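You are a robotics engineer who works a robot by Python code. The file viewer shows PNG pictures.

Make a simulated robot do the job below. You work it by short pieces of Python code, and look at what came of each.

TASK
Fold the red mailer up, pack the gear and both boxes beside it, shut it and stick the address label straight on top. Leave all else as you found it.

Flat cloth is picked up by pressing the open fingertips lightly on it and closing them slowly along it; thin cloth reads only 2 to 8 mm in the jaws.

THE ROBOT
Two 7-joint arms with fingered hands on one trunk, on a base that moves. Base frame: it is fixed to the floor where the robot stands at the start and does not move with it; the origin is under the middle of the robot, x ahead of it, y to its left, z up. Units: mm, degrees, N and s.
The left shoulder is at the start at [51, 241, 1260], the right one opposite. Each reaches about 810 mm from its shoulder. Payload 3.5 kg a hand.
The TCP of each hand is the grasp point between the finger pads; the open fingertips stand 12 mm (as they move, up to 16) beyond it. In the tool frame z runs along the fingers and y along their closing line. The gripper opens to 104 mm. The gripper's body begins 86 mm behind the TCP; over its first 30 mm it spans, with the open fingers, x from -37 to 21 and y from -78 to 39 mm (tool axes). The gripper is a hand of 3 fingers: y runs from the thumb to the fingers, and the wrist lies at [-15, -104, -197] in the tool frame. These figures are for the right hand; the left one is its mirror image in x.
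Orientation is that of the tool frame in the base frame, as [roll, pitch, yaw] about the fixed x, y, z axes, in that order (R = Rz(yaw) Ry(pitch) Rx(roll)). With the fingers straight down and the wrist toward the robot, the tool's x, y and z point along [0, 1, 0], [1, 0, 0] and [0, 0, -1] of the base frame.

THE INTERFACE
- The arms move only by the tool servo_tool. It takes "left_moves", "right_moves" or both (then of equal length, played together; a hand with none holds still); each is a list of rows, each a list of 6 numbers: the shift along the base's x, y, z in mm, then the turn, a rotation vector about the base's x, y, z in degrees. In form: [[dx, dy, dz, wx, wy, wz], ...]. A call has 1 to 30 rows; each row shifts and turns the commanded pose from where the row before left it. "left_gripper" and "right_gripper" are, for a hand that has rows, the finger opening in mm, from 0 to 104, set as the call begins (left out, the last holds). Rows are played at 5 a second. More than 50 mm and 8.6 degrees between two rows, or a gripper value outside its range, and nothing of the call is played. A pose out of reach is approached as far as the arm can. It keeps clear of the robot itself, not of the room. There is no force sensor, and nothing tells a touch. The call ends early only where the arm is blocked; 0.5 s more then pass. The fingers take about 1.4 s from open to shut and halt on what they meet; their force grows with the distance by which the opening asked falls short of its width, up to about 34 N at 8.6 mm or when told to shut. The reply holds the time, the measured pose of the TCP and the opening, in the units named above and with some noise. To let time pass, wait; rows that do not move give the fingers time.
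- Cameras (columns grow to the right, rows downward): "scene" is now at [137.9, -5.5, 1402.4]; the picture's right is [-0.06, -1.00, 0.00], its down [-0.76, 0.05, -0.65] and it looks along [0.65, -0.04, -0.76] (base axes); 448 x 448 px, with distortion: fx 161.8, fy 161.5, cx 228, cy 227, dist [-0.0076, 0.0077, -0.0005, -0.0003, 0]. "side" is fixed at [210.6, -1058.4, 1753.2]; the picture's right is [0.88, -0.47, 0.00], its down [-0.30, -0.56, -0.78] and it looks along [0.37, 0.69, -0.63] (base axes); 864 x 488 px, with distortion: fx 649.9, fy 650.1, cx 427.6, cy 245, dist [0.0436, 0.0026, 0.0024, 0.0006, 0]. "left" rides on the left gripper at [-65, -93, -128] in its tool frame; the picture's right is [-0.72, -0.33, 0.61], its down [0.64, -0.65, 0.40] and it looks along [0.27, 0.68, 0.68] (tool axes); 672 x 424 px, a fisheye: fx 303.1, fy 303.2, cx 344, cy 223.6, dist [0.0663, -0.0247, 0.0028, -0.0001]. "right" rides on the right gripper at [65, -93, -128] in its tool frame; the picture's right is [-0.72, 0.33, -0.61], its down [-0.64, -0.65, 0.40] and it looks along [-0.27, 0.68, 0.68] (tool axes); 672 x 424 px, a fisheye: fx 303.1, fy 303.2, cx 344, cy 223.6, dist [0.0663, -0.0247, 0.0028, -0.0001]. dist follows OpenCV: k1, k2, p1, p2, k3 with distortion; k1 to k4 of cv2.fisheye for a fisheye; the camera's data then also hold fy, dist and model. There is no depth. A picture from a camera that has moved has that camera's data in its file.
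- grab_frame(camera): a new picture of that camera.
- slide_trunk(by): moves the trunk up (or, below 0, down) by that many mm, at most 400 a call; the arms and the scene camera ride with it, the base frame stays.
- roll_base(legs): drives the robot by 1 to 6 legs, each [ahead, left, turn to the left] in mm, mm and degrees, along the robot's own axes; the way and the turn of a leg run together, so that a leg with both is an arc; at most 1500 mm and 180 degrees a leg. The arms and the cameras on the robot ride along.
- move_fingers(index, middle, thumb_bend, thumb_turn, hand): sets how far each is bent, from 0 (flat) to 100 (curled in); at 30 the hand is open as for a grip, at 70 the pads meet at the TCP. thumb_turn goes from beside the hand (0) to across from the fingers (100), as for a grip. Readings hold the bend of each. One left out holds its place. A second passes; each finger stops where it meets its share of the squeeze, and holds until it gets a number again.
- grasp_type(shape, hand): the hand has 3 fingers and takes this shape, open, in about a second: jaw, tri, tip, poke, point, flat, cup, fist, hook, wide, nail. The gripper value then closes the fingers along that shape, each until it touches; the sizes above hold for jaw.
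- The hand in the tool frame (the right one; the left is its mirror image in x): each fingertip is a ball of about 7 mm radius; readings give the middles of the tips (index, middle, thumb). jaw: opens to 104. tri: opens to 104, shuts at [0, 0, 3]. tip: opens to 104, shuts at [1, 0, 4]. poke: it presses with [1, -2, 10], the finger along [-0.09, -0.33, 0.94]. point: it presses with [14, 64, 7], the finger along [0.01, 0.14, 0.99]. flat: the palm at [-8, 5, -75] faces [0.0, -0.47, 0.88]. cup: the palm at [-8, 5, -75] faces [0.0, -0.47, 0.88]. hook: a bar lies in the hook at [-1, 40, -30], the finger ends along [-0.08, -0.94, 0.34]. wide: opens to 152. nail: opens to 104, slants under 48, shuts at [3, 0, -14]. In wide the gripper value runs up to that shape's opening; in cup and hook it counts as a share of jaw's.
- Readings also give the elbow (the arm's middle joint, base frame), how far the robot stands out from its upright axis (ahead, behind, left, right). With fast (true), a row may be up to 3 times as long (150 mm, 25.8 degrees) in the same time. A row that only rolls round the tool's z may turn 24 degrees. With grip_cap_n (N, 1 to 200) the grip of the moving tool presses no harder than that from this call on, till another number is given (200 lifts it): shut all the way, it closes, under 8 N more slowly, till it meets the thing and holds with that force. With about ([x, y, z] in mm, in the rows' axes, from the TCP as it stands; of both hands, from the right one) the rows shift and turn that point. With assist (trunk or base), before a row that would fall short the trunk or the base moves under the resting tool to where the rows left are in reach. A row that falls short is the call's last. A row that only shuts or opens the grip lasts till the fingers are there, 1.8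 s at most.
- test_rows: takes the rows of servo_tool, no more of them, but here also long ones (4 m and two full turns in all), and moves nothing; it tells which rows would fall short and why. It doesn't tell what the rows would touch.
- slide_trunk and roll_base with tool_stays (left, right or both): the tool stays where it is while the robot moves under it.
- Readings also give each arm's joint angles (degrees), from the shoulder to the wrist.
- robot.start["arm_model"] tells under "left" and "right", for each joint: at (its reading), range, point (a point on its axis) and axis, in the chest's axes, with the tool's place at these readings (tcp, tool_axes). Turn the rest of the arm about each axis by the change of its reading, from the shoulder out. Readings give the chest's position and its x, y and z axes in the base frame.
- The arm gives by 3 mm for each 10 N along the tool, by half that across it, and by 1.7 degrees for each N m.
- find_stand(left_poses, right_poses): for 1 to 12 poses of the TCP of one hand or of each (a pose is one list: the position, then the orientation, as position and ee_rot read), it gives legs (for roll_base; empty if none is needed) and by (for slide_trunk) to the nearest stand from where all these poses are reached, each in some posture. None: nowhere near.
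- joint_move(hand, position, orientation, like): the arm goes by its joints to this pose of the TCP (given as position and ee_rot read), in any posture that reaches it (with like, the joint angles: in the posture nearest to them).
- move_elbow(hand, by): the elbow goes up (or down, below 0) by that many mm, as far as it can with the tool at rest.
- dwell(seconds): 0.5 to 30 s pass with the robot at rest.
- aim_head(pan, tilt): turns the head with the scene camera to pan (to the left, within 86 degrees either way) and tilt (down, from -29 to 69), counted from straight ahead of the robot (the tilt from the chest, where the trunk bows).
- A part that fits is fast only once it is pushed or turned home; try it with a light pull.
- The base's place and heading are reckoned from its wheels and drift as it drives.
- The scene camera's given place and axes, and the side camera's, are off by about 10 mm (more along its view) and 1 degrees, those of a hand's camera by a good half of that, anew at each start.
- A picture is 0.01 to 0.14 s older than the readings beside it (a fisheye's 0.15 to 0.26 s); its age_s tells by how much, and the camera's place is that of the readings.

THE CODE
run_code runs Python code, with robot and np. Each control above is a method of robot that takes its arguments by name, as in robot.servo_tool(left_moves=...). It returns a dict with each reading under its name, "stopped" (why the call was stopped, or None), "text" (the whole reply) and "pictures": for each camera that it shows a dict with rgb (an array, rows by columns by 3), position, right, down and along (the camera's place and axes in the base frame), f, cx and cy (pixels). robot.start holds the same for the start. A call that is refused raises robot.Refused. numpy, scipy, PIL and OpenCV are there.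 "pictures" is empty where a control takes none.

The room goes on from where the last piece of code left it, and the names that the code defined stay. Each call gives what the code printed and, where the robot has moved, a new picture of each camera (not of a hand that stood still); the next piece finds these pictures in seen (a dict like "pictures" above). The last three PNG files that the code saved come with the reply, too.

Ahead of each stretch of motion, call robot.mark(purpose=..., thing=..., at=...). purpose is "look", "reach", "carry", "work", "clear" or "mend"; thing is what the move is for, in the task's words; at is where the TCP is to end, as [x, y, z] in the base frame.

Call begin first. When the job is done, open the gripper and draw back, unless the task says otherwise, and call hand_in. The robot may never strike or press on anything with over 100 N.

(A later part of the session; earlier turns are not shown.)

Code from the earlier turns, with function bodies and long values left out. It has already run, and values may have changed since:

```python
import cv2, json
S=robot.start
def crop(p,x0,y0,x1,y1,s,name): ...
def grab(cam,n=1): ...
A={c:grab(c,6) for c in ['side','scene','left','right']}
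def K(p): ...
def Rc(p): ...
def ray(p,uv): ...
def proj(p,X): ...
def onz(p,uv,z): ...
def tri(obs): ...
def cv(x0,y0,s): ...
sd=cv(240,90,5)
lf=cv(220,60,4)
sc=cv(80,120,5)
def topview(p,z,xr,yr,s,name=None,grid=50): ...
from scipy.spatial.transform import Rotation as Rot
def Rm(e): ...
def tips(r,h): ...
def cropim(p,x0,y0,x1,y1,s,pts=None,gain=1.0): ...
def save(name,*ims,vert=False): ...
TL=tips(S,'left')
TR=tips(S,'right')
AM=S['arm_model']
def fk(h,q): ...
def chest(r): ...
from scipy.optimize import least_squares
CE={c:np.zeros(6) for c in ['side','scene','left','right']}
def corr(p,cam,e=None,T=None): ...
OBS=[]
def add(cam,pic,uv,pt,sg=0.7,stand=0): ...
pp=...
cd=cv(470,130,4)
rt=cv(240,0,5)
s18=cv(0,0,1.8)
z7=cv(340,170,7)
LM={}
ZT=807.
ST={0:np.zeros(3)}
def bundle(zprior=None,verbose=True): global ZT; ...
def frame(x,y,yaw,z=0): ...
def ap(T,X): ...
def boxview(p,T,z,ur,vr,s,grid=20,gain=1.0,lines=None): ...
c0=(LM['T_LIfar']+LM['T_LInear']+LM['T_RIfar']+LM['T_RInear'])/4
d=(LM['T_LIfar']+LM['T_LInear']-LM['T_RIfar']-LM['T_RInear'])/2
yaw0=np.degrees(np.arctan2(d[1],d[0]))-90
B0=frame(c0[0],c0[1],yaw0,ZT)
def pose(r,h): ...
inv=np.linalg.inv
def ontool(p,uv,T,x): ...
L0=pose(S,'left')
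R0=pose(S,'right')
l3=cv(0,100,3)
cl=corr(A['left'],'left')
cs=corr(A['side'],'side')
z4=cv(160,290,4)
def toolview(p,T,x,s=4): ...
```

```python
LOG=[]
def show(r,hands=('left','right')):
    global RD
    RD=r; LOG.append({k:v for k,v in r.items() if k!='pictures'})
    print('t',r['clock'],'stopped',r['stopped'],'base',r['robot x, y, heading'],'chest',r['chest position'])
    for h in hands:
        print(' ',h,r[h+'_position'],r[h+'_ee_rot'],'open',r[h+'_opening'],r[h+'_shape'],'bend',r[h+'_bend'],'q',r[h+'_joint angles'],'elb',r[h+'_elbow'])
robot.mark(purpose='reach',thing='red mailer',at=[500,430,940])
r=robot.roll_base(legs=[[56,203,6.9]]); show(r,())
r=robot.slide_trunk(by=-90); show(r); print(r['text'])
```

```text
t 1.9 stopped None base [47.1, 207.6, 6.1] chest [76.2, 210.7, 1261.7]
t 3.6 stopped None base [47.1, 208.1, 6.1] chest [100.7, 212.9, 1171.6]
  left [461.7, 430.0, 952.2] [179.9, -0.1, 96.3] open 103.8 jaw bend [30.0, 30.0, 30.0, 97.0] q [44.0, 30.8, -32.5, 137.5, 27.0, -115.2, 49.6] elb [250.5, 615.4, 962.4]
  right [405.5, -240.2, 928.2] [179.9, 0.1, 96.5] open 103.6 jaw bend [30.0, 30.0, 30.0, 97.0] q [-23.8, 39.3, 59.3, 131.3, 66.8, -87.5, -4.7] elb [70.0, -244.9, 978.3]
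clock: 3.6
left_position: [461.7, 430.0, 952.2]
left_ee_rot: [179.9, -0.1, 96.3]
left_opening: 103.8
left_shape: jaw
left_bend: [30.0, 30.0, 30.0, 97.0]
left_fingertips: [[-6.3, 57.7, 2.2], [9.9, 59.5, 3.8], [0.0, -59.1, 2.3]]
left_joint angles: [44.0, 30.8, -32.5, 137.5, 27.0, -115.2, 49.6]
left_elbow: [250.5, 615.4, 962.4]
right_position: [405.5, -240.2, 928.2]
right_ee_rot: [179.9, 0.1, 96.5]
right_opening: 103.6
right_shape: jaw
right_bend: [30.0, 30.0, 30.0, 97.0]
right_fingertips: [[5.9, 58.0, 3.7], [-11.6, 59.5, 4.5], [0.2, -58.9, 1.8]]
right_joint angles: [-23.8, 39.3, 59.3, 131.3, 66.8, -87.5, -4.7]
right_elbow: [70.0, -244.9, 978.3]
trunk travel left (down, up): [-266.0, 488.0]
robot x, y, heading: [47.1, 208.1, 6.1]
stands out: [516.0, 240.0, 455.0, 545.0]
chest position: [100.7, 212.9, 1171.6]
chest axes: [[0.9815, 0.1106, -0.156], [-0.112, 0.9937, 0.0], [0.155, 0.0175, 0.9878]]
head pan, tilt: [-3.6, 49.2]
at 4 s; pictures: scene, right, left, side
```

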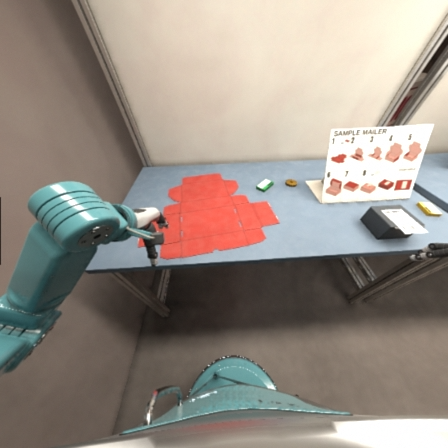

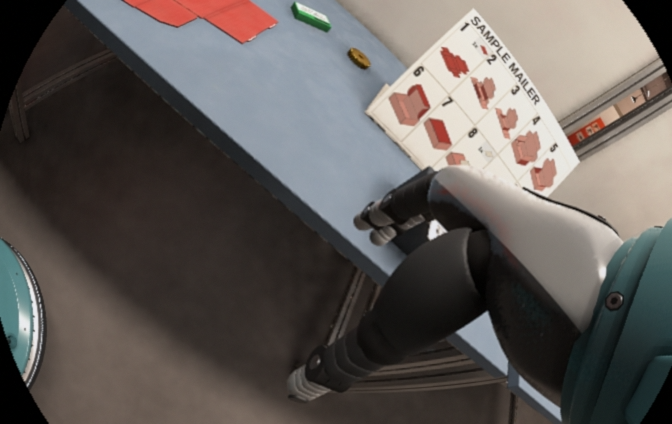

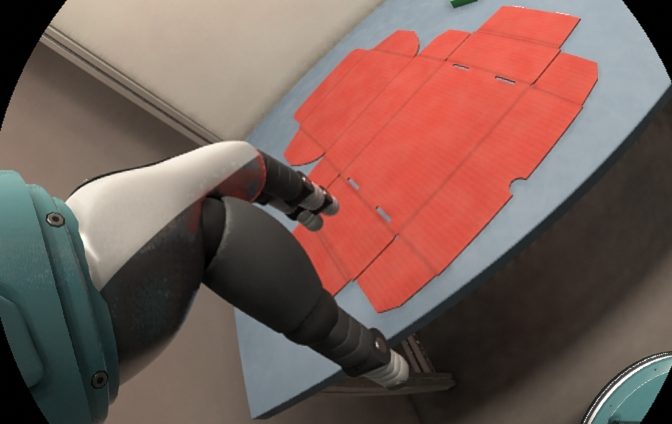

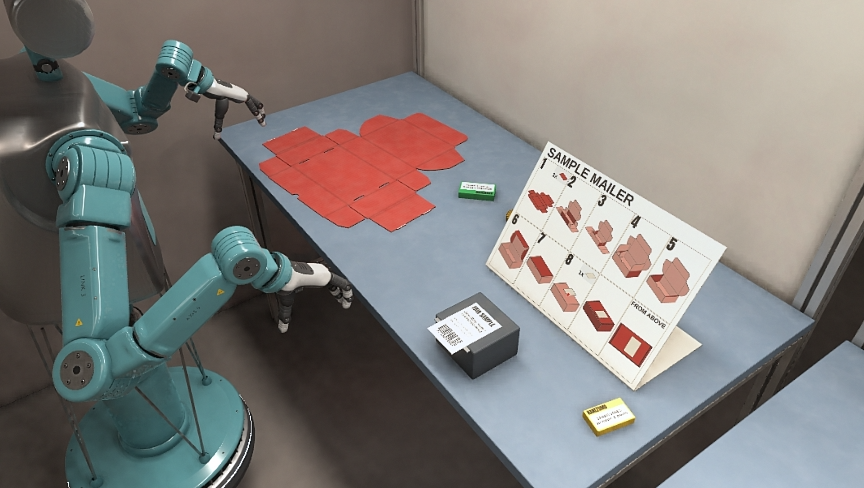

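```python
B={c:grab(c,4) for c in ['side','scene','left','right']}
S1=RD
def patches(p,X,n=14,s=8,cols=6,labels=None,gain=1.0):
    uv=proj(p,X); tiles=[]; org=[]
    for i,q in enumerate(uv):
        x0,y0=int(round(q[0]))-n,int(round(q[1]))-n; org.append((x0,y0))
        im=cropim(p,x0,y0,x0+2*n+1,y0+2*n+1,s,X[i:i+1],gain).copy()
        cv2.putText(im,str(labels[i] if labels else i),(3,14),0,0.5,(255,255,0),1); tiles.append(np.pad(im,((0,8),(0,8),(0,0))))
    while len(tiles)%cols: tiles.append(tiles[0]*0)
    return np.vstack([np.hstack(tiles[i:i+cols]) for i in range(0,len(tiles),cols)]),uv
feat={'T_RIfar':None,'T_RInear':None,'T_bNR':None,'T_bFR':None,'T_dustR':None,'T_earFR':None,'T_earFL':None,'T_cardBL':None,'cardTL':None,'cardTR':None,'T_LIfar':None,'labNL':None}
nm=list(feat); X=np.array([LM[n] for n in nm])
il,uvl=patches(corr(B['left'],'left'),X[:7],labels=nm); ir,uvr=patches(corr(B['right'],'right'),X[[0,1,5,7,8,9]],labels=[nm[i] for i in [0,1,5,7,8,9]])
isn,uvs=patches(corr(B['scene'],'scene'),X,labels=nm)
TL=tips(S1,'left'); TR=tips(S1,'right')
isd,uvd=patches(corr(B['side'],'side'),np.r_[TL,TR])
save('a.png',il,ir,vert=True); save('b.png',isn,isd,vert=True)
save('c.png',cropim(B['scene'],80,110,448,280,4))
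```

```text
at 4 s; pictures: a.png, b.png, c.png
```

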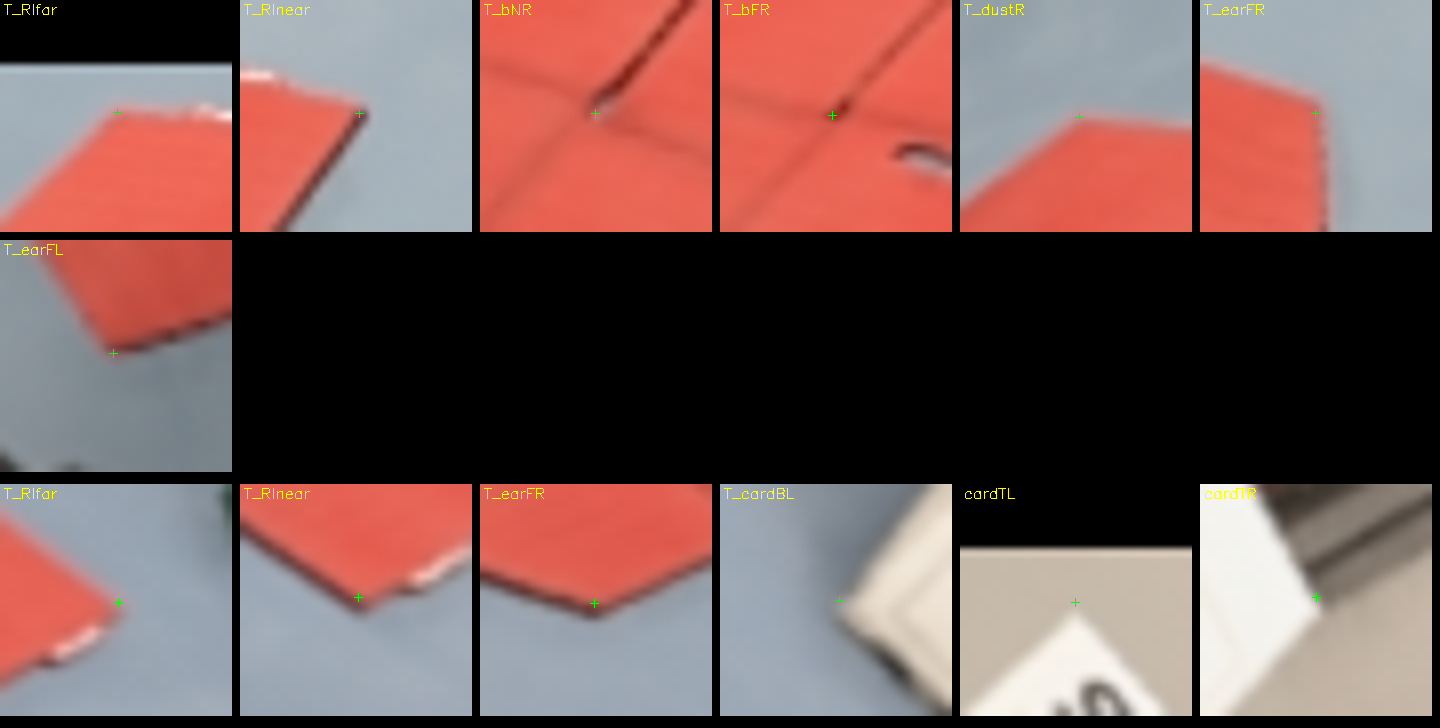

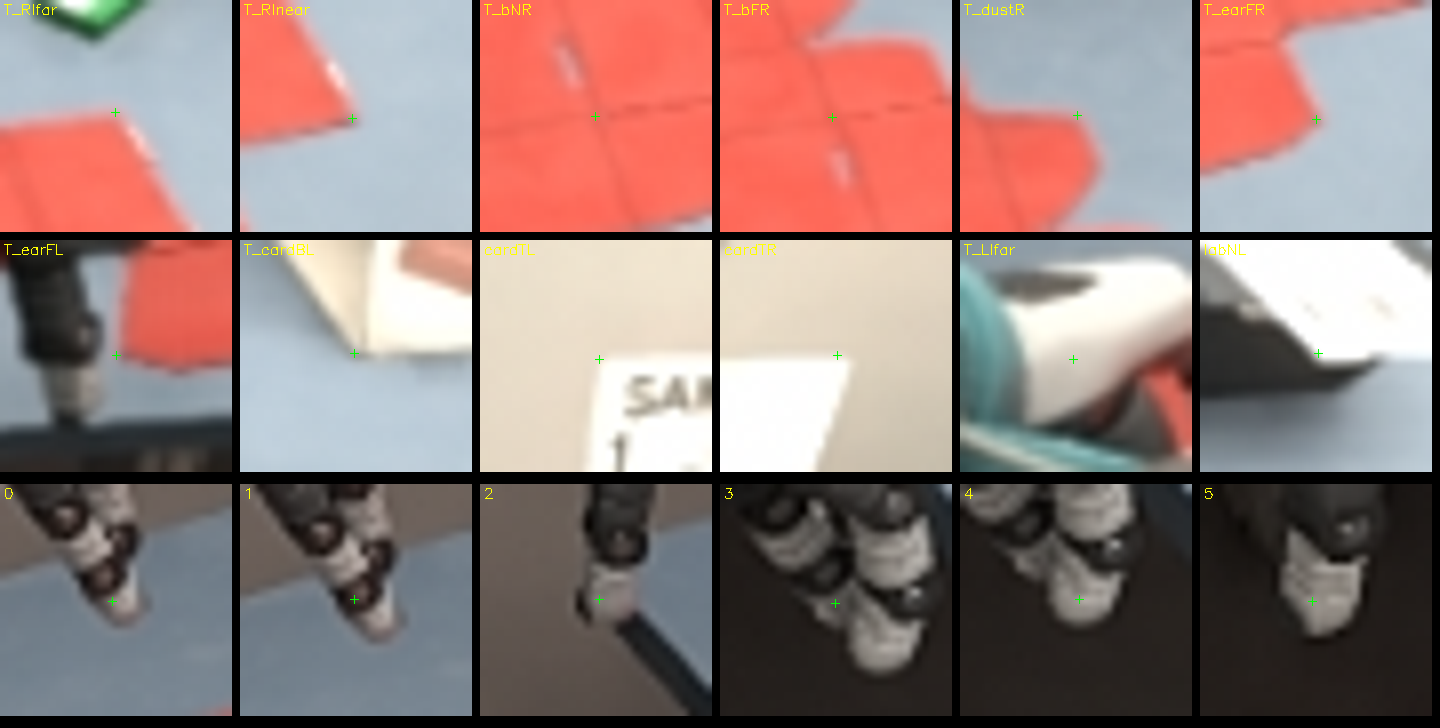

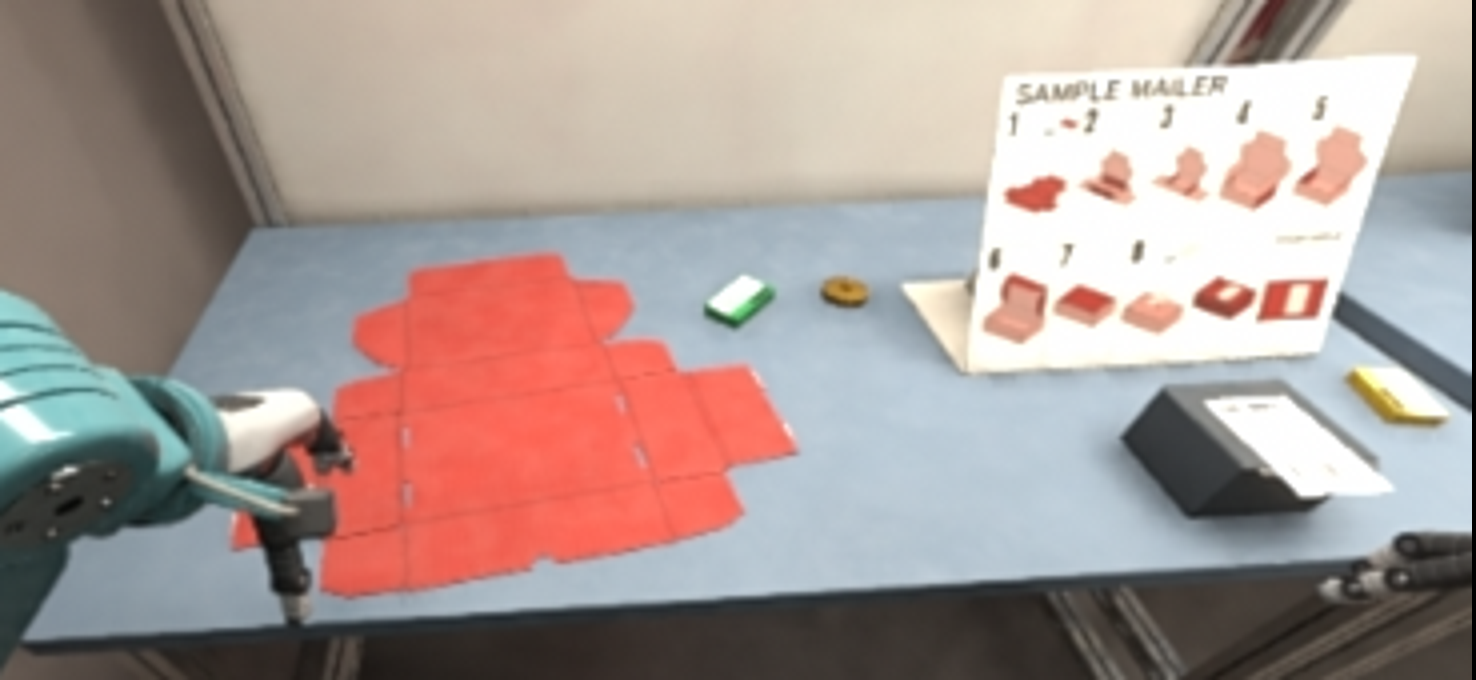

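```python
def addp(cam,pic,uv,names,offs,stand,sg=0.7,s=8):
    for q,n,o in zip(uv,names,offs):
        if o is not None: add(cam,pic,q+np.array(o)/s,n,sg,stand)
addp('left',B['left'],uvl,nm[:7],[(-2,-6),(8,-4),(3,-2),(4,-1),(1,0),(7,-12),(-3,-1)],1)
addp('right',B['right'],uvr,[nm[i] for i in [0,1,5,7,8,9]],[(8,6),(5,8),(3,7),(-3,18),(0,12),(4,14)],1)
addp('scene',B['scene'],uvs,nm,[(5,1),(7,0),(3,-2),(3,0),(2,-1),(4,2),(3,3),(6,3),(1,-3),(17,3),None,(0,9)],1,0.5)
addp('side',B['side'],uvd,list(np.r_[TL,TR]),[(8,5),None,(8,-3),None,(2,0),(8,3)],1)
bundle()
Bs=grab('scene',16)
save('a.png',cropim(Bs,295,160,345,205,16,None,1.0),cropim(B['right'],350,60,410,130,10))
print(onz(corr(Bs,'scene'),[(322.5,183)],800))
```

```text
ZT 802.4 +- 1.4 rms 0.51 {1: array([ 1.16, -0.33,  0.14]), 0: array([0., 0., 0.])}
side [ 6.08 -0.91  6.09 -0.56 -0.71  0.5 ]
scene [-5.86  4.43 16.14  0.51 -1.08  0.24]
left [-0.46  0.48 -2.65 -0.37 -0.14 -0.3 ]
right [-0.99 -3.1  -4.83  0.39 -0.38 -0.03]
[[ 988.14938001 -221.70715325  800.        ]]
at 4 s; pictures: a.png
```

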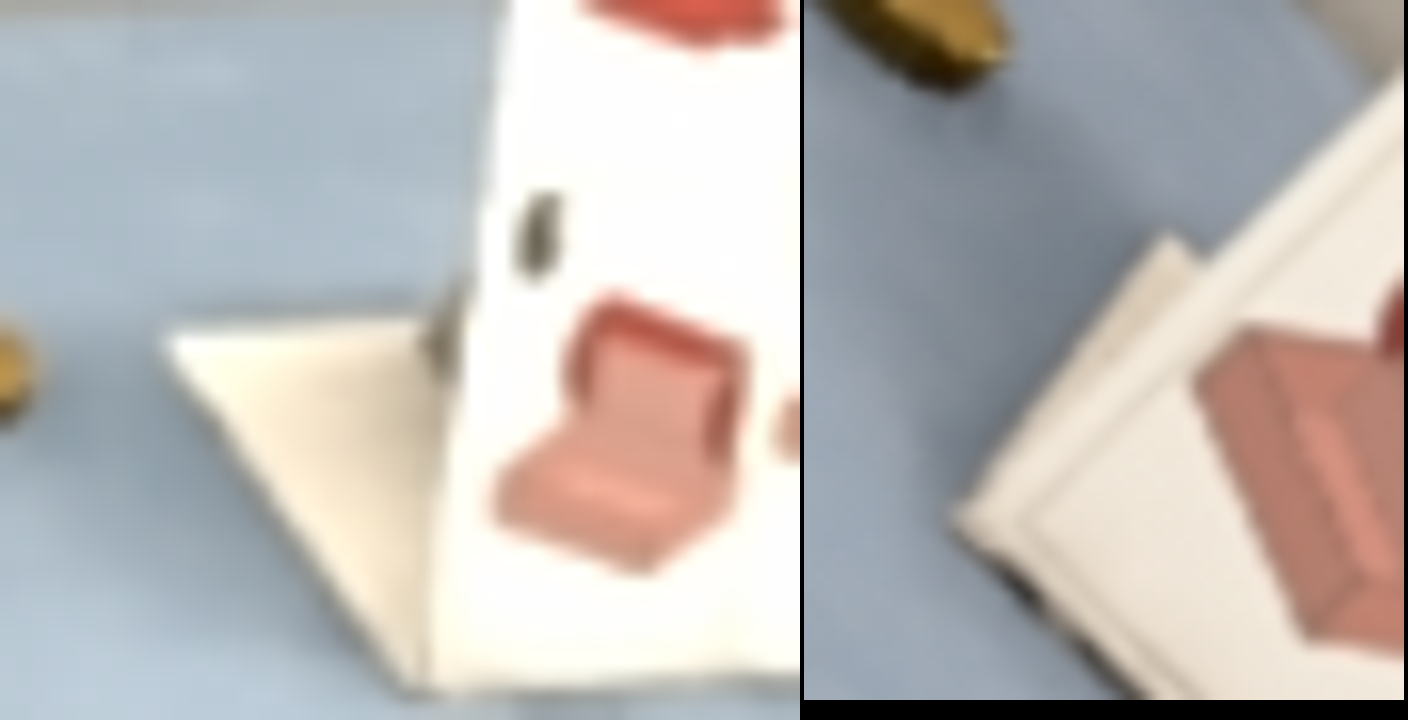

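```python
def rotab(p,a,deg):
    T=np.eye(4); R=Rot.from_rotvec(np.array(a,float)*np.radians(deg)).as_matrix(); T[:3,:3]=R; T[:3,3]=np.array(p,float)-R@np.array(p,float); return T
PAN={} # name:(parent,hinge point,axis,polygon)
def pan(n,par,hp,ax,poly): PAN[n]=(par,np.array(list(hp)+[-1.]),np.array(ax,float),np.array([[a,b,-1.] for a,b in poly]))
pan('floor',None,(0,0),(0,1,0),[(-78,-126),(78,-126),(78,126),(-78,126)])
pan('front','floor',(-78,0),(0,1,0),[(-78,-122.5),(-78,122.5),(-152,122.5),(-152,11),(-142,0),(-152,-11),(-152,-122.5)])
pan('back','floor',(78,0),(0,-1,0),[(78,-122.5),(152,-122.5),(152,122.5),(78,122.5)])
pan('lid','back',(152,0),(0,-1,0),[(152,-114),(306,-114),(306,114),(152,114)])
pan('tuck','lid',(306,0),(0,-1,0),[(306,-110),(356,-110),(368,-104),(374,-92),(374,92),(368,104),(356,110),(306,110)])
for s,k in ((1,'L'),(-1,'R')):
    pan('ef'+k,'front',(0,s*122.5),(s,0,0),[(-81,s*122.5),(-81,s*197),(-134,s*197),(-147,s*172),(-150,s*122.5)])
    pan('eb'+k,'back',(0,s*122.5),(s,0,0),[(81,s*122.5),(81,s*197),(134,s*197),(147,s*172),(150,s*122.5)])
    pan('dust'+k,'lid',(0,s*114),(s,0,0),[(154,s*114),(165,s*136),(188,s*160),(218,s*180),(275,s*180),(297,s*114)])
    pan('out'+k,'floor',(0,s*126),(s,0,0),[(-79,s*126),(79,s*126),(79,s*200),(-79,s*200)])
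    pan('top'+k,'out'+k,(0,s*200),(s,0,0),[(-76,s*200),(76,s*200),(76,s*207),(-76,s*207)])
    pan('in'+k,'top'+k,(0,s*207),(s,0,0),[(-76,s*207),(76,s*207),(72.5,s*279),(56,s*279),(54,s*284),(29,s*284),(27,s*279),(-27,s*279),(-29,s*284),(-54,s*284),(-56,s*279),(-72.5,s*279)])
def panT(ang):
    T={}
    for n,(par,hp,ax,poly) in PAN.items(): T[n]=(T[par] if par else np.eye(4))@rotab(hp,ax,ang.get(n,0))
    return T
def polys(Bx,ang):
    T=panT(ang); return {n:ap(Bx@T[n],PAN[n][3]) for n in PAN}
def overlay(p,Bx,ang,box=None,s=3,gain=1.0,pts=None,only=None,col=(0,255,0)):
    P=polys(Bx,ang)
    if box is None:
        uv=proj(p,np.vstack(list(P.values()))); h,w=p['rgb'].shape[:2]
        box=(int(max(0,uv[:,0].min()-12)),int(max(0,uv[:,1].min()-12)),int(min(w,uv[:,0].max()+12)),int(min(h,uv[:,1].max()+12)))
    im=cropim(p,*box,s,pts,gain).copy()
    for n,X in P.items():
        if only is not None and n not in only: continue
        Y=np.vstack([np.linspace(a,b,8,endpoint=False) for a,b in zip(X,np.roll(X,-1,0))])
        q=(proj(p,Y)+.5-np.array(box[:2]))*s
        if np.abs(q).max()<1e5: cv2.polylines(im,[np.round(q*16).astype(np.int32)],True,col,1,cv2.LINE_AA,4)
    return im
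def C(p,cam,stand=None):
    # corrected picture in the frame of the present stand's readings
    q=corr(p,cam)
    if cam=='side':
        T=ST[STAND if stand is None else stand]; M=inv(frame(T[0],T[1],T[2])); q['position']=ap(M,q['position'])
        for k in('right','down','along'): q[k]=M[:3,:3]@q[k]
    return q
STAND=1
W=inv(frame(*ST[1])); lm={n:ap(W,v) for n,v in LM.items()}
c0=(lm['T_LIfar']+lm['T_LInear']+lm['T_RIfar']+lm['T_RInear'])/4; d=(lm['T_LIfar']+lm['T_LInear']-lm['T_RIfar']-lm['T_RInear'])/2
yaw0=np.degrees(np.arctan2(d[1],d[0]))-90; print(c0,yaw0,np.linalg.norm(d)); B0=frame(c0[0],c0[1],yaw0,ZT+0.5)
save('a.png',overlay(C(B['left'],'left'),B0,{},s=3.5))
TB=frame(0,0,7,ZT-2)
save('b.png',boxview(C(B['left'],'left'),TB,0,(480,600),(-100,700),2),boxview(C(B['right'],'right'),TB,0,(480,600),(-500,300),2),boxview(C(B['side'],'side'),TB,0,(480,600),(-100,700),2),vert=True)
```

```text
[685.27317192 339.2785509  802.43136413] 15.134235159528544 559.689761451904
at 4 s; pictures: a.png, b.png
```

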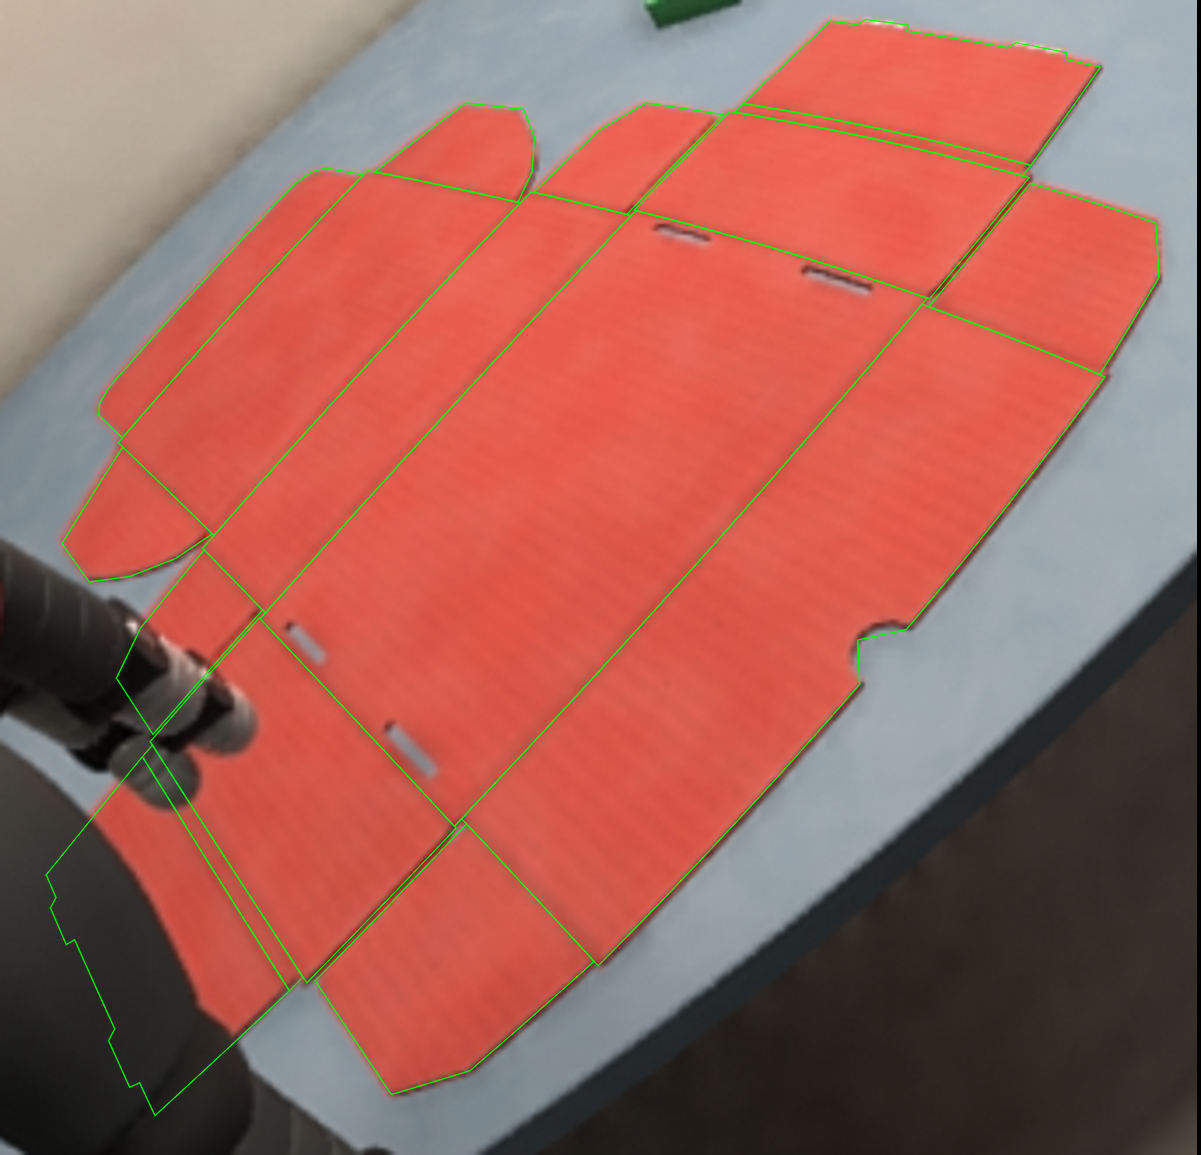

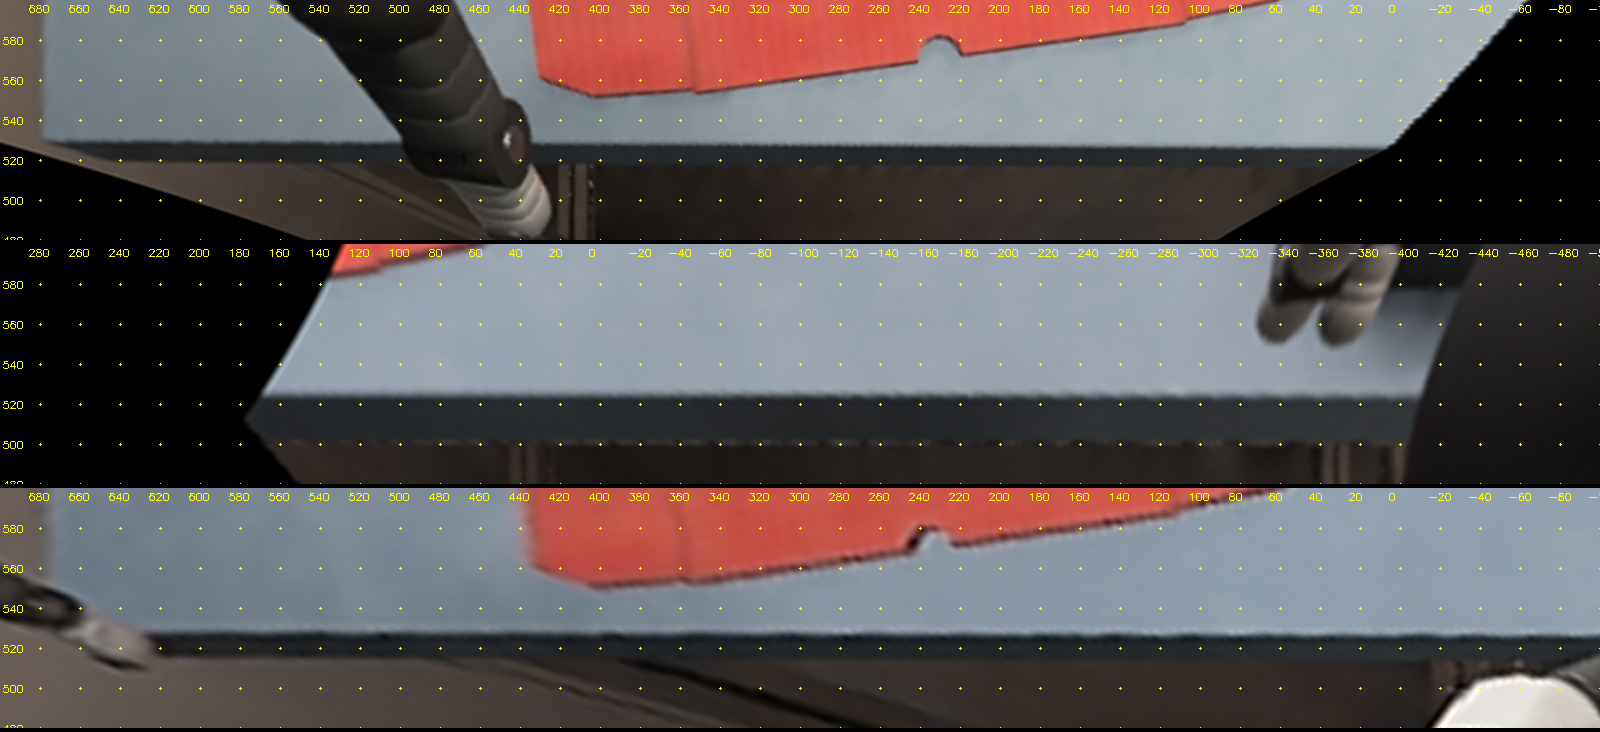

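```python
from scipy.spatial.transform import Slerp
from scipy.interpolate import PchipInterpolator
def mkT(R,p):
    T=np.eye(4); T[:3,:3]=R; T[:3,3]=p; return T
def Rz(a): return Rot.from_euler('z',a,degrees=True).as_matrix()
def Ry(a): return Rot.from_euler('y',a,degrees=True).as_matrix()
def Rx(a): return Rot.from_euler('x',a,degrees=True).as_matrix()
NAT=np.array([[0,1,0],[1,0,0],[0,0,-1.]])
def at(R,p,tip=(0,0,0)): return mkT(R,np.array(p,float)-R@np.array(tip,float))
def dang(A_,B_): return np.degrees(Rot.from_matrix(B_[:3,:3]@A_[:3,:3].T).magnitude())
def dense(Ts,tip=(0,0,0),rnd=0,m=40):
    # polyline through poses (about the point tip), corners rounded
    out=[]; tip=np.array(tip,float)
    for a,b in zip(Ts[:-1],Ts[1:]):
        sl=Slerp([0,1],Rot.from_matrix([a[:3,:3],b[:3,:3]])); pa,pb=ap(a,tip),ap(b,tip)
        n=max(2,int(max(np.linalg.norm(pb-pa)/1.0,dang(a,b)/0.3)))
        ts=np.linspace(0,1,n,endpoint=False); Rs=sl(ts).as_matrix()
        out+=[at(R,pa+(pb-pa)*t,tip) for R,t in zip(Rs,ts)]
    out.append(Ts[-1])
    if rnd:
        P=np.array([ap(T,tip) for T in out]); Q=np.array([T[:3,:3] for T in out]); N=len(out); o2=[]
        for i in range(N):
            k=min(rnd,i,N-1-i); u,s_,vt=np.linalg.svd(Q[i-k:i+k+1].mean(0)); o2.append(at(u@vt,P[i-k:i+k+1].mean(0),tip))
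        out=o2
    return out
def sample(D,mm=30,deg=6,n=None,ease=True):
    ds=[max(np.linalg.norm(b[:3,3]-a[:3,3])/mm,dang(a,b)/deg,1e-9) for a,b in zip(D[:-1],D[1:])]; s=np.r_[0,np.cumsum(ds)]
    if n is None: n=int(np.ceil(s[-1]))+(1 if ease else 0)
    n=max(n,1); w=np.ones(n)
    if ease and n>2: w[0]=.6; w[-1]=.5
    t=np.cumsum(w)/w.sum()*s[-1]; out=[]
    for x in t:
        i=min(max(np.searchsorted(s,x)-1,0),len(D)-2); f=np.clip((x-s[i])/(s[i+1]-s[i]),0,1); a,b=D[i],D[i+1]
        R=Rot.from_rotvec(Rot.from_matrix(b[:3,:3]@a[:3,:3].T).as_rotvec()*f).as_matrix()@a[:3,:3]; out.append(mkT(R,a[:3,3]+(b[:3,3]-a[:3,3])*f))
    return out
CMD={h:pose(S1,h) for h in('left','right')}
def path(h,Ts,mm=30,deg=6,n=None,tip=(0,0,0),rnd=0,ease=True,T0=None): return sample(dense([CMD[h] if T0 is None else T0]+list(Ts),tip,rnd),mm,deg,n,ease)
def torows(T0,Ts):
    rows=[]
    for T in Ts:
        rows.append([float(x) for x in np.r_[T[:3,3]-T0[:3,3],np.degrees(Rot.from_matrix(T[:3,:3]@T0[:3,:3].T).as_rotvec())]]); T0=T
    return rows
def err(r,h):
    T=pose(r,h); return (T[:3,3]-CMD[h][:3,3]).round(1),np.degrees(Rot.from_matrix(T[:3,:3]@CMD[h][:3,:3].T).as_rotvec()).round(1)
def go(left=None,right=None,lg=None,rg=None,quiet=False,**kw):
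    P={'left':left,'right':right}; P={h:list(v) for h,v in P.items() if v is not None}; n=max(len(v) for v in P.values())
    for h in P: P[h]+=[P[h][-1]]*(n-len(P[h]))
    for i in range(0,n,30):
        a={h+'_moves':torows(CMD[h],P[h][i:i+30]) for h in P}
        if i==0:
            if lg is not None: a['left_gripper']=lg
            if rg is not None: a['right_gripper']=rg
        r=robot.servo_tool(**a,**kw)
        for h in P: CMD[h]=P[h][i:i+30][-1]
        if r['stopped']: print(r['text']); break
    global RD; RD=r; LOG.append({k:v for k,v in r.items() if k!='pictures'})
    if not quiet:
        show(r,tuple(P))
        for h in ('left','right'): print('  err',h,*err(r,h))
    return r
def test(left=None,right=None):
    for h,P in (('left',left),('right',right)):
        if P is None: continue
        P=list(P)
        if len(P)>30: P=[P[i] for i in np.linspace(0,len(P)-1,30).round().astype(int)]
        print(h,robot.test_rows(**{h+'_moves':torows(CMD[h],P)})['text'])
# ---- hand model (right hand, tool frame)
def finger(mcp,tip,Ls):
    d=np.array(tip[1:])-np.array(mcp[1:]); D=np.linalg.norm(d); best=None
    for q in np.radians(np.arange(0,115,1.)):
        a=np.array([0,q,1.7*q]); e=np.array([(Ls*np.cos(a)).sum(),(Ls*np.sin(a)).sum()])
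        if best is None or abs(np.linalg.norm(e)-D)<best[0]: best=(abs(np.linalg.norm(e)-D),a,e)
    _,a,e=best; a=a+np.arctan2(d[1],d[0])-np.arctan2(e[1],e[0]); P=[np.array(mcp,float)]
    for i,(l,b) in enumerate(zip(Ls,a)): P.append(np.array([mcp[0]+(tip[0]-mcp[0])*Ls[:i+1].sum()/Ls.sum(),P[-1][1]+l*np.cos(b),P[-1][2]+l*np.sin(b)]))
    P[-1]=np.array(tip,float); return P
def jawtips(o):
    f=(o/104.); return np.array([[6,7+51.5*f,3.5],[-11,7+52.5*f,4.2],[0,-8-51*f,2.5]])
_HC={}
def handspheres(h,tp):
    tp=np.array(tp,float).copy(); key=(h,tuple(tp.round().ravel()))
    if key in _HC: return _HC[key]
    S_=[]
    def cap(a,b,r0,r1,nm):
        a,b=np.array(a,float),np.array(b,float); n=max(2,int(np.linalg.norm(b-a)/5)+1)
        for t in np.linspace(0,1,n): S_.append((a+(b-a)*t,r0+(r1-r0)*t,nm))
    for nm,mcp,t,Ls in(('index',(14,29,-76),tp[0],np.array([45,23,17.])),('middle',(-15,33,-82),tp[1],np.array([49,28,18.]))):
        P=finger(mcp,t,Ls); cap(P[0],P[1],10,9,nm+'1'); cap(P[1],P[2],9,8,nm+'2'); cap(P[2],P[3],8,7,nm+'3')
    cmc=np.array([0,-23,-88.]); t=tp[2]; d=t-cmc; D=np.linalg.norm(d); bul=np.sqrt(max(98**2-D**2,0))*0.4; nrm=np.cross([1,0,0],d/D)
    m1=cmc+d*.46+nrm*bul*.9; m2=cmc+d*.78+nrm*bul*.7
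    cap(cmc,m1,17,12,'thumb1'); cap(m1,m2,11,10,'thumb2'); cap(m2,t,9,8,'thumb3')
    for x in(10,-14): cap((x,22,-82),(x,-45,-120),15,20,'palm')
    cap((-15,-58,-136),(-15,-70,-152),36,36,'flange'); cap((-15,-104,-197),(-15,-104,-197.1),55,55,'wrist'); cap((20,-70,-145),(65,-98,-136),10,20,'cam')
    P=np.array([s[0] for s in S_]); 
    if h=='left': P=P*[-1,1,1]
    _HC[key]=(P,np.array([s[1] for s in S_]),[s[2] for s in S_]); return _HC[key]
def rtips(r,h): return np.array(r[h+'_fingertips'])*([-1,1,1] if h=='left' else 1)
def pdist(P,poly):
    n=np.cross(poly[1]-poly[0],poly[2]-poly[0]); n/=np.linalg.norm(n); e1=(poly[1]-poly[0]); e1/=np.linalg.norm(e1); e2=np.cross(n,e1)
    q=np.c_[(P-poly[0])@e1,(P-poly[0])@e2]; pl=np.c_[(poly-poly[0])@e1,(poly-poly[0])@e2]; hh=(P-poly[0])@n
    a=pl; b=np.roll(pl,-1,0); ab=b-a; t=np.clip(((q[:,None]-a)*ab).sum(2)/(ab*ab).sum(1),0,1); d=np.linalg.norm(q[:,None]-a-t[...,None]*ab,axis=2).min(1)
    cr=((a[:,1]>q[:,None,1])!=(b[:,1]>q[:,None,1]))&(q[:,None,0]<(ab[:,0]*(q[:,None,1]-a[:,1])/(ab[:,1]+1e-12)+a[:,0])); ins=cr.sum(1)%2==1
    return np.hypot(np.where(ins,0,d),hh)
TF=frame(0,0,6.8); EDGE=526.6
def clear(h,T,tp,Bx=None,ang=None,lim=12,other=None):
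    P,r,nm=handspheres(h,tp); P=ap(T,P); out={}
    q=ap(inv(TF),P); dx=np.maximum(EDGE-q[:,0],0); dz=np.maximum(np.maximum(q[:,2]-(ZT-2),(ZT-27)-q[:,2]),0); d=np.hypot(dx,dz)-r; i=d.argmin(); out['table']=(d[i],nm[i])
    if Bx is not None:
        for n,poly in polys(Bx,ang).items():
            d=pdist(P,poly)-r-1; i=d.argmin(); out[n]=(d[i],nm[i])
    if other is not None:
        P2,r2,n2=handspheres('left' if h=='right' else 'right',other[1]); P2=ap(other[0],P2); d=np.linalg.norm(P[:,None]-P2[None],axis=2)-r[:,None]-r2[None]; i,j=np.unravel_index(d.argmin(),d.shape); out['hand']=(d[i,j]-15,nm[i]+'/'+n2[j])
    return {k:(round(float(v[0])),v[1]) for k,v in out.items() if v[0]<lim}
B1=TF@frame(EDGE+38,205,0,ZT+0.5)
HL=mkT(NAT,[-9,30,0])
def up(T,z): T=T.copy(); T[2,3]+=z; return T
PL=path('left',[up(B0@HL,60),up(B0@HL,15)],rnd=30)
test(left=PL+path('left',[up(B1@HL,9)],T0=PL[-1]))
print(len(PL),(B0@HL)[:3,3],(B1@HL)[:3,3])
```

```text
left every row is in reach
left fingertips at the last pose, as now bent (base frame): [[583.0, 299.0, 807.0], [582.0, 316.0, 806.0], [466.0, 291.0, 809.0]]
11 [668.75288026 365.88832286 802.90871469] [523.86670375 299.1321392  802.90871469]
at 4 s; pictures: scene, side
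```

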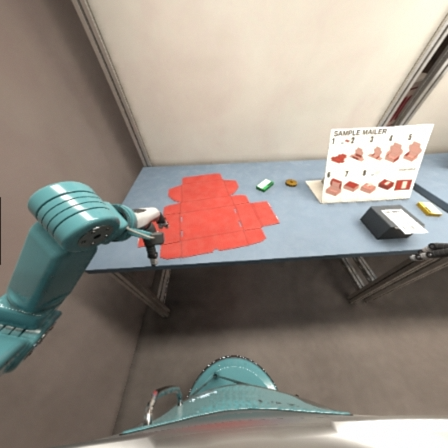

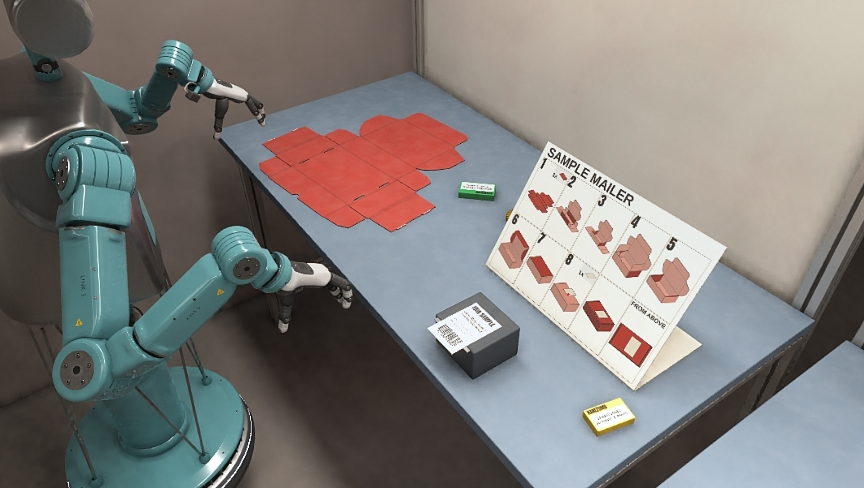

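```python
robot.mark(purpose='reach',thing='red mailer',at=[669,366,813])
PL=path('left',[up(B0@HL,60),up(B0@HL,18)],rnd=30); PL+=[up(B0@HL,14),up(B0@HL,10.5)]
r=go(left=PL); print(r['left_fingertips'],tips(r,'left').round(1))
```

```text
t 6.4 stopped None base [44.2, 206.7, 6.3] chest [100.1, 212.4, 1173.2]
  left [669.3, 365.7, 814.8] [179.6, 0.1, 105.4] open 103.0 jaw bend [30.0, 31.0, 30.0, 97.0] q [57.0, 7.7, -48.4, 70.6, 9.9, -76.5, 51.6] elb [327.3, 499.0, 981.0]
  err left [ 0.5 -0.2  1.4] [ 0.  -0.4  0.3]
  err right [ 0.8  0.5 -1.6] [ 0.1  0.1 -0. ]
[[-6.3, 57.7, 2.2], [11.2, 58.3, 4.3], [0.0, -59.1, 2.3]] [[726.6 374.9 813. ]
 [722.6 392.  810.9]
 [612.3 350.  812.1]]
at 6 s; pictures: scene, left, side
```

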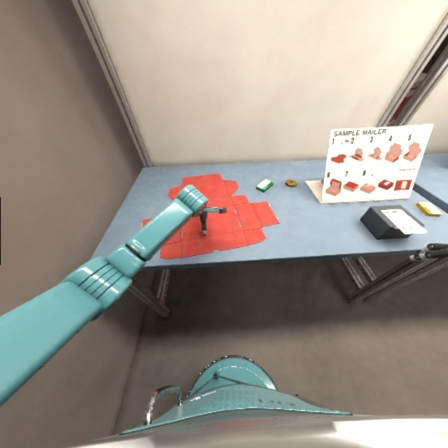

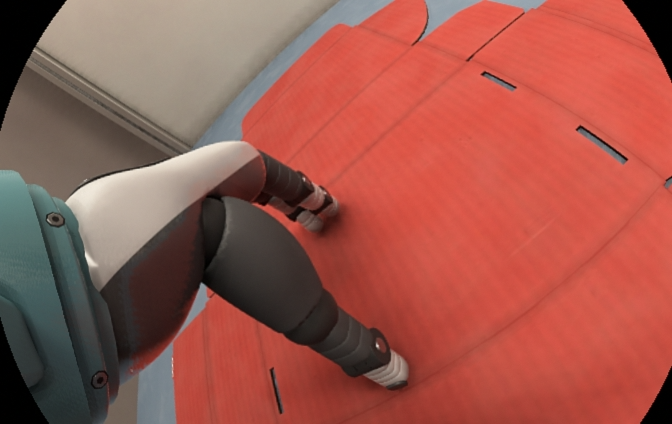

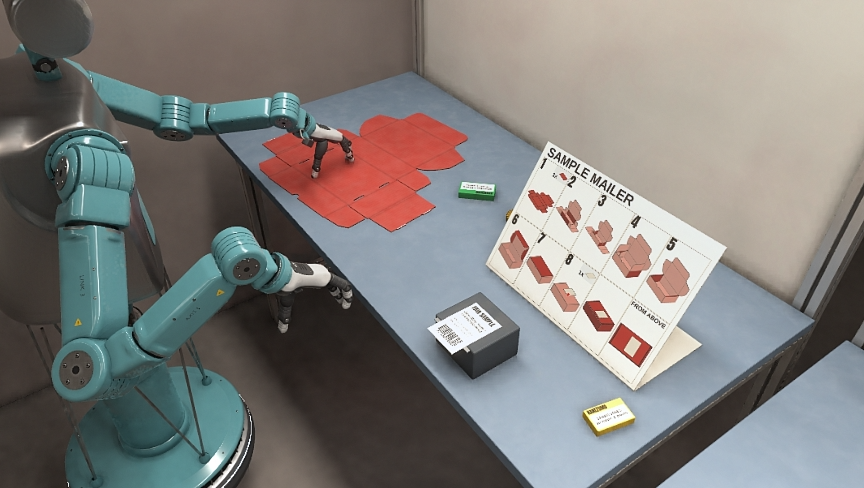

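```python
def ik(h,T,r=None,q0=None,n=1):
    r=r or RD; c,Rch=chest(r); Tt=inv(mkT(Rch,c))@T; lo,hi=np.array(AM[h]['range']).T; q0=np.array(r[h+'_joint angles'] if q0 is None else q0,float)
    def f(q):
        p,R,_=fk(h,q); return np.r_[p-Tt[:3,3],200*Rot.from_matrix(R@Tt[:3,:3].T).as_rotvec(),0.01*(q-q0)]
    s=least_squares(f,np.clip(q0,lo+1,hi-1),bounds=(lo,hi)); p,R,pts=fk(h,s.x)
    return s.x,np.linalg.norm(s.fun[:6]),c+pts@Rch.T
def HR(yaw,pitch,roll,h='right'):
    # tool z: yaw from +u to the left, pitch down; roll 0 = natural (thumb below/near); right hand: 90 handshake, 180 palm up
    R0=np.array([[0,0,1],[1,0,0],[0,1,0.]]) # x->+v, y->up, z->+u
    if h=='left': yaw,roll=-yaw,-roll
    return Rz(yaw)@Ry(pitch)@Rx(roll)@R0
print(HR(0,90,0).round(2), HR(90,0,90).round(2))
save('a.png',overlay(C(seen['left'],'left'),B0,{},box=(150,0,672,424),s=2.5))
J=jawtips(104); MT=J[1]
for yaw in (75,55,40):
  for roll in (160,135,115):
    T=B1@at(HR(yaw,20,roll),[205,-108,8],MT); q,e,pts=ik('right',T)
    print(yaw,roll,q.round(),round(e,1),'wrist',ap(inv(B1),pts[5]).round(),'elbow',ap(inv(B1),pts[3]).round(),clear('right',T,J))
```

```text
[[ 0.  1.  0.]
 [ 1.  0.  0.]
 [ 0.  0. -1.]] [[-0.  1.  0.]
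 [ 0. -0.  1.]
 [ 1.  0.  0.]]
75 160 [ 62. -11.  19.  48.  11. -80.  85.] 0.0 wrist [ 112. -225.  220.] elbow [-167. -202.  209.] {'table': (4, 'middle3')}
75 135 [ 46. -17.  20.  70.  13. -73.  61.] 0.0 wrist [  51. -223.  183.] elbow [-222. -172.  152.] {'table': (4, 'middle3')}
75 115 [ 38. -18.  22.  75.  24. -62.  36.] 0.0 wrist [  17. -230.  138.] elbow [-256. -165.  127.] {'table': (4, 'middle3')}
55 160 [ 54. -20.  22.  63.  -5. -76. 102.] 0.0 wrist [  77. -186.  220.] elbow [-199. -153.  185.] {'table': (4, 'middle3')}
55 135 [ 40. -23.  14.  78.  -4. -62.  85.] 0.0 wrist [  21. -163.  183.] elbow [-254. -136.  140.] {'table': (4, 'middle3')}
55 115 [ 31. -23.  11.  82.   2. -46.  65.] 0.0 wrist [ -14. -158.  138.] elbow [-292. -135.  117.] {'table': (4, 'middle3')}
40 160 [ 50. -23.  16.  68. -13. -71. 121.] 0.0 wrist [  61. -150.  220.] elbow [-215. -137.  175.] {'table': (4, 'middle3')}
40 135 [ 38. -23.   4.  77. -20. -57. 112.] 0.0 wrist [  13. -114.  183.] elbow [-262. -132.  137.] {'table': (4, 'middle3')}
40 115 [ 29. -23.   0.  79. -26. -41. 102.] 0.0 wrist [ -19. -100.  138.] elbow [-297. -130.  117.] {'table': (4, 'middle3')}
at 6 s; pictures: a.png
```

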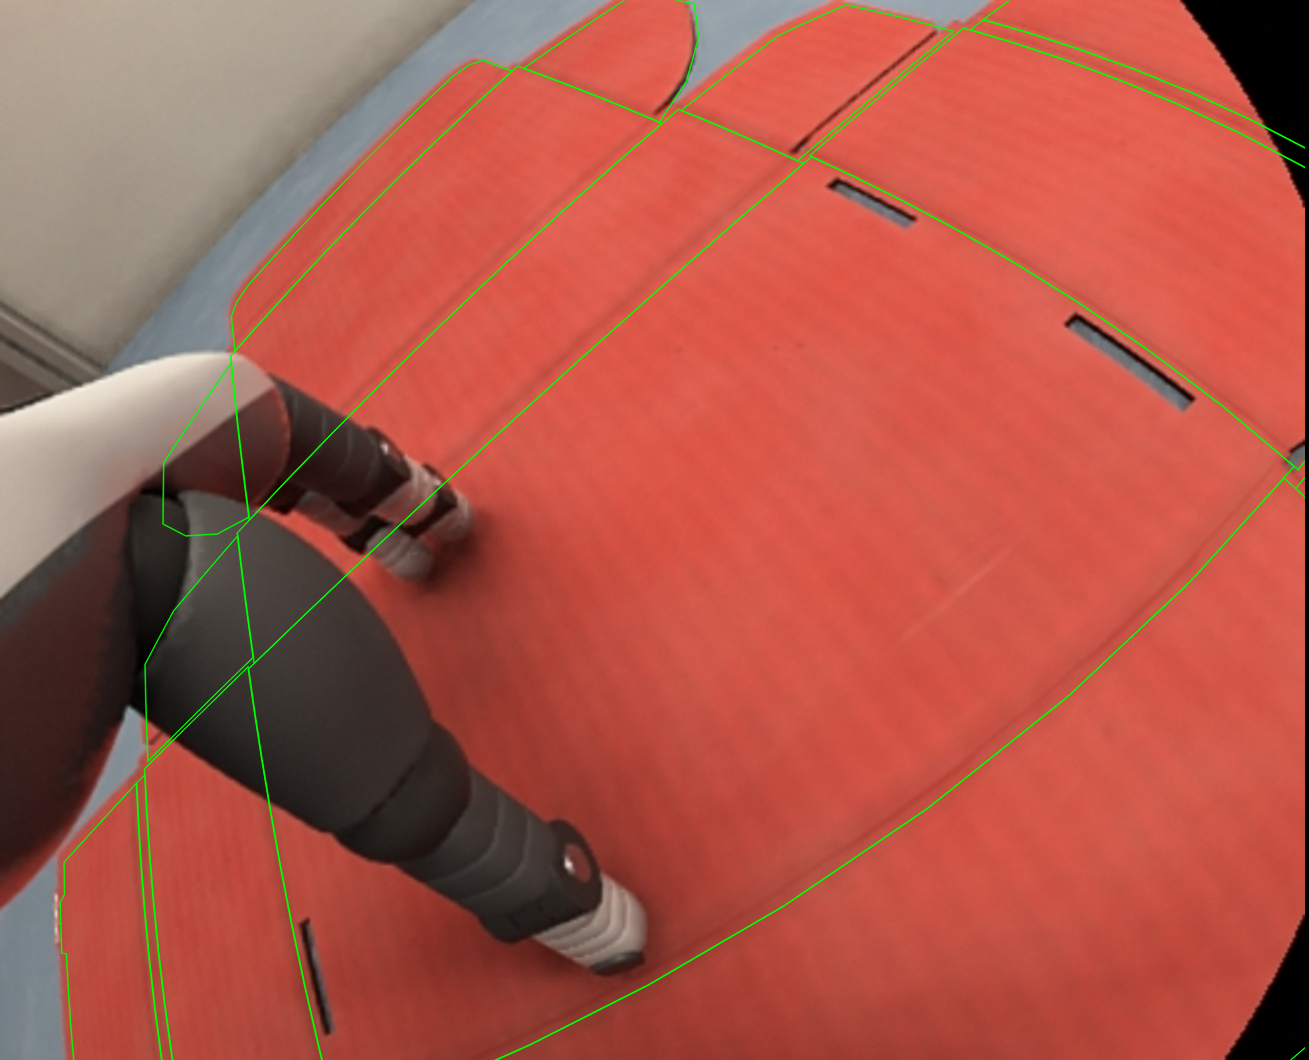

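```python
ZT=803.5; B0[2,3]=ZT; B1[2,3]=ZT
PL=[up(B0@HL,8.7)]; PL+=path('left',[up(B1@HL,8.7)],mm=14,T0=PL[-1])
Tpre=B1@at(HR(85,20,150),[205,-225,45],MT)
Tvia=B1@at(HR(60,45,75),[60,-300,110],MT)
PR=path('right',[Tvia,Tpre],mm=45,deg=8,rnd=80,tip=MT)
print(len(PL),len(PR)); test(PL,PR)
q=None
for T in PR[::2]:
    q,e,pts=ik('right',T,q0=q); print(q.round(),round(e,1),ap(inv(B1),pts[3]).round(),ap(inv(B1),pts[5]).round(),clear('right',T,J,lim=40))
```

```text
14 16
left every row is in reach
left fingertips at the last pose, as now bent (base frame): [[583.0, 299.0, 808.0], [581.0, 316.0, 807.0], [466.0, 291.0, 809.0]]
right every row is in reach
right fingertips at the last pose, as now bent (base frame): [[781.0, 73.0, 856.0], [767.0, 71.0, 847.0], [717.0, 104.0, 949.0]]
[-21.  39.  55. 132.  66. -86.  -0.] 0.0 [-519. -455.  169.] [-284. -497.  316.] {}
[-11.  36.  41. 132.  61. -81.  13.] 0.0 [-481. -441.  142.] [-246. -464.  291.] {}
[ -1.  29.  28. 130.  54. -76.  22.] 0.0 [-441. -402.  108.] [-208. -425.  260.] {}
[ 10.  19.  17. 124.  44. -74.  32.] 0.0 [-390. -354.   85.] [-157. -382.  237.] {}
[ 22.  14.  12. 114.  38. -81.  45.] 0.0 [-329. -327.   89.] [ -97. -359.  242.] {}
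[ 33.  12.   9. 101.  36. -88.  55.] 0.0 [-274. -312.  110.] [ -37. -353.  253.] {}
[ 45.   9.   9.  83.  35. -91.  62.] 0.0 [-224. -301.  143.] [  27. -353.  255.] {}
[ 59.   8.   9.  57.  35. -89.  66.] 0.0 [-177. -296.  196.] [  91. -357.  249.] {}
at 6 s; pictures: scene, side
```

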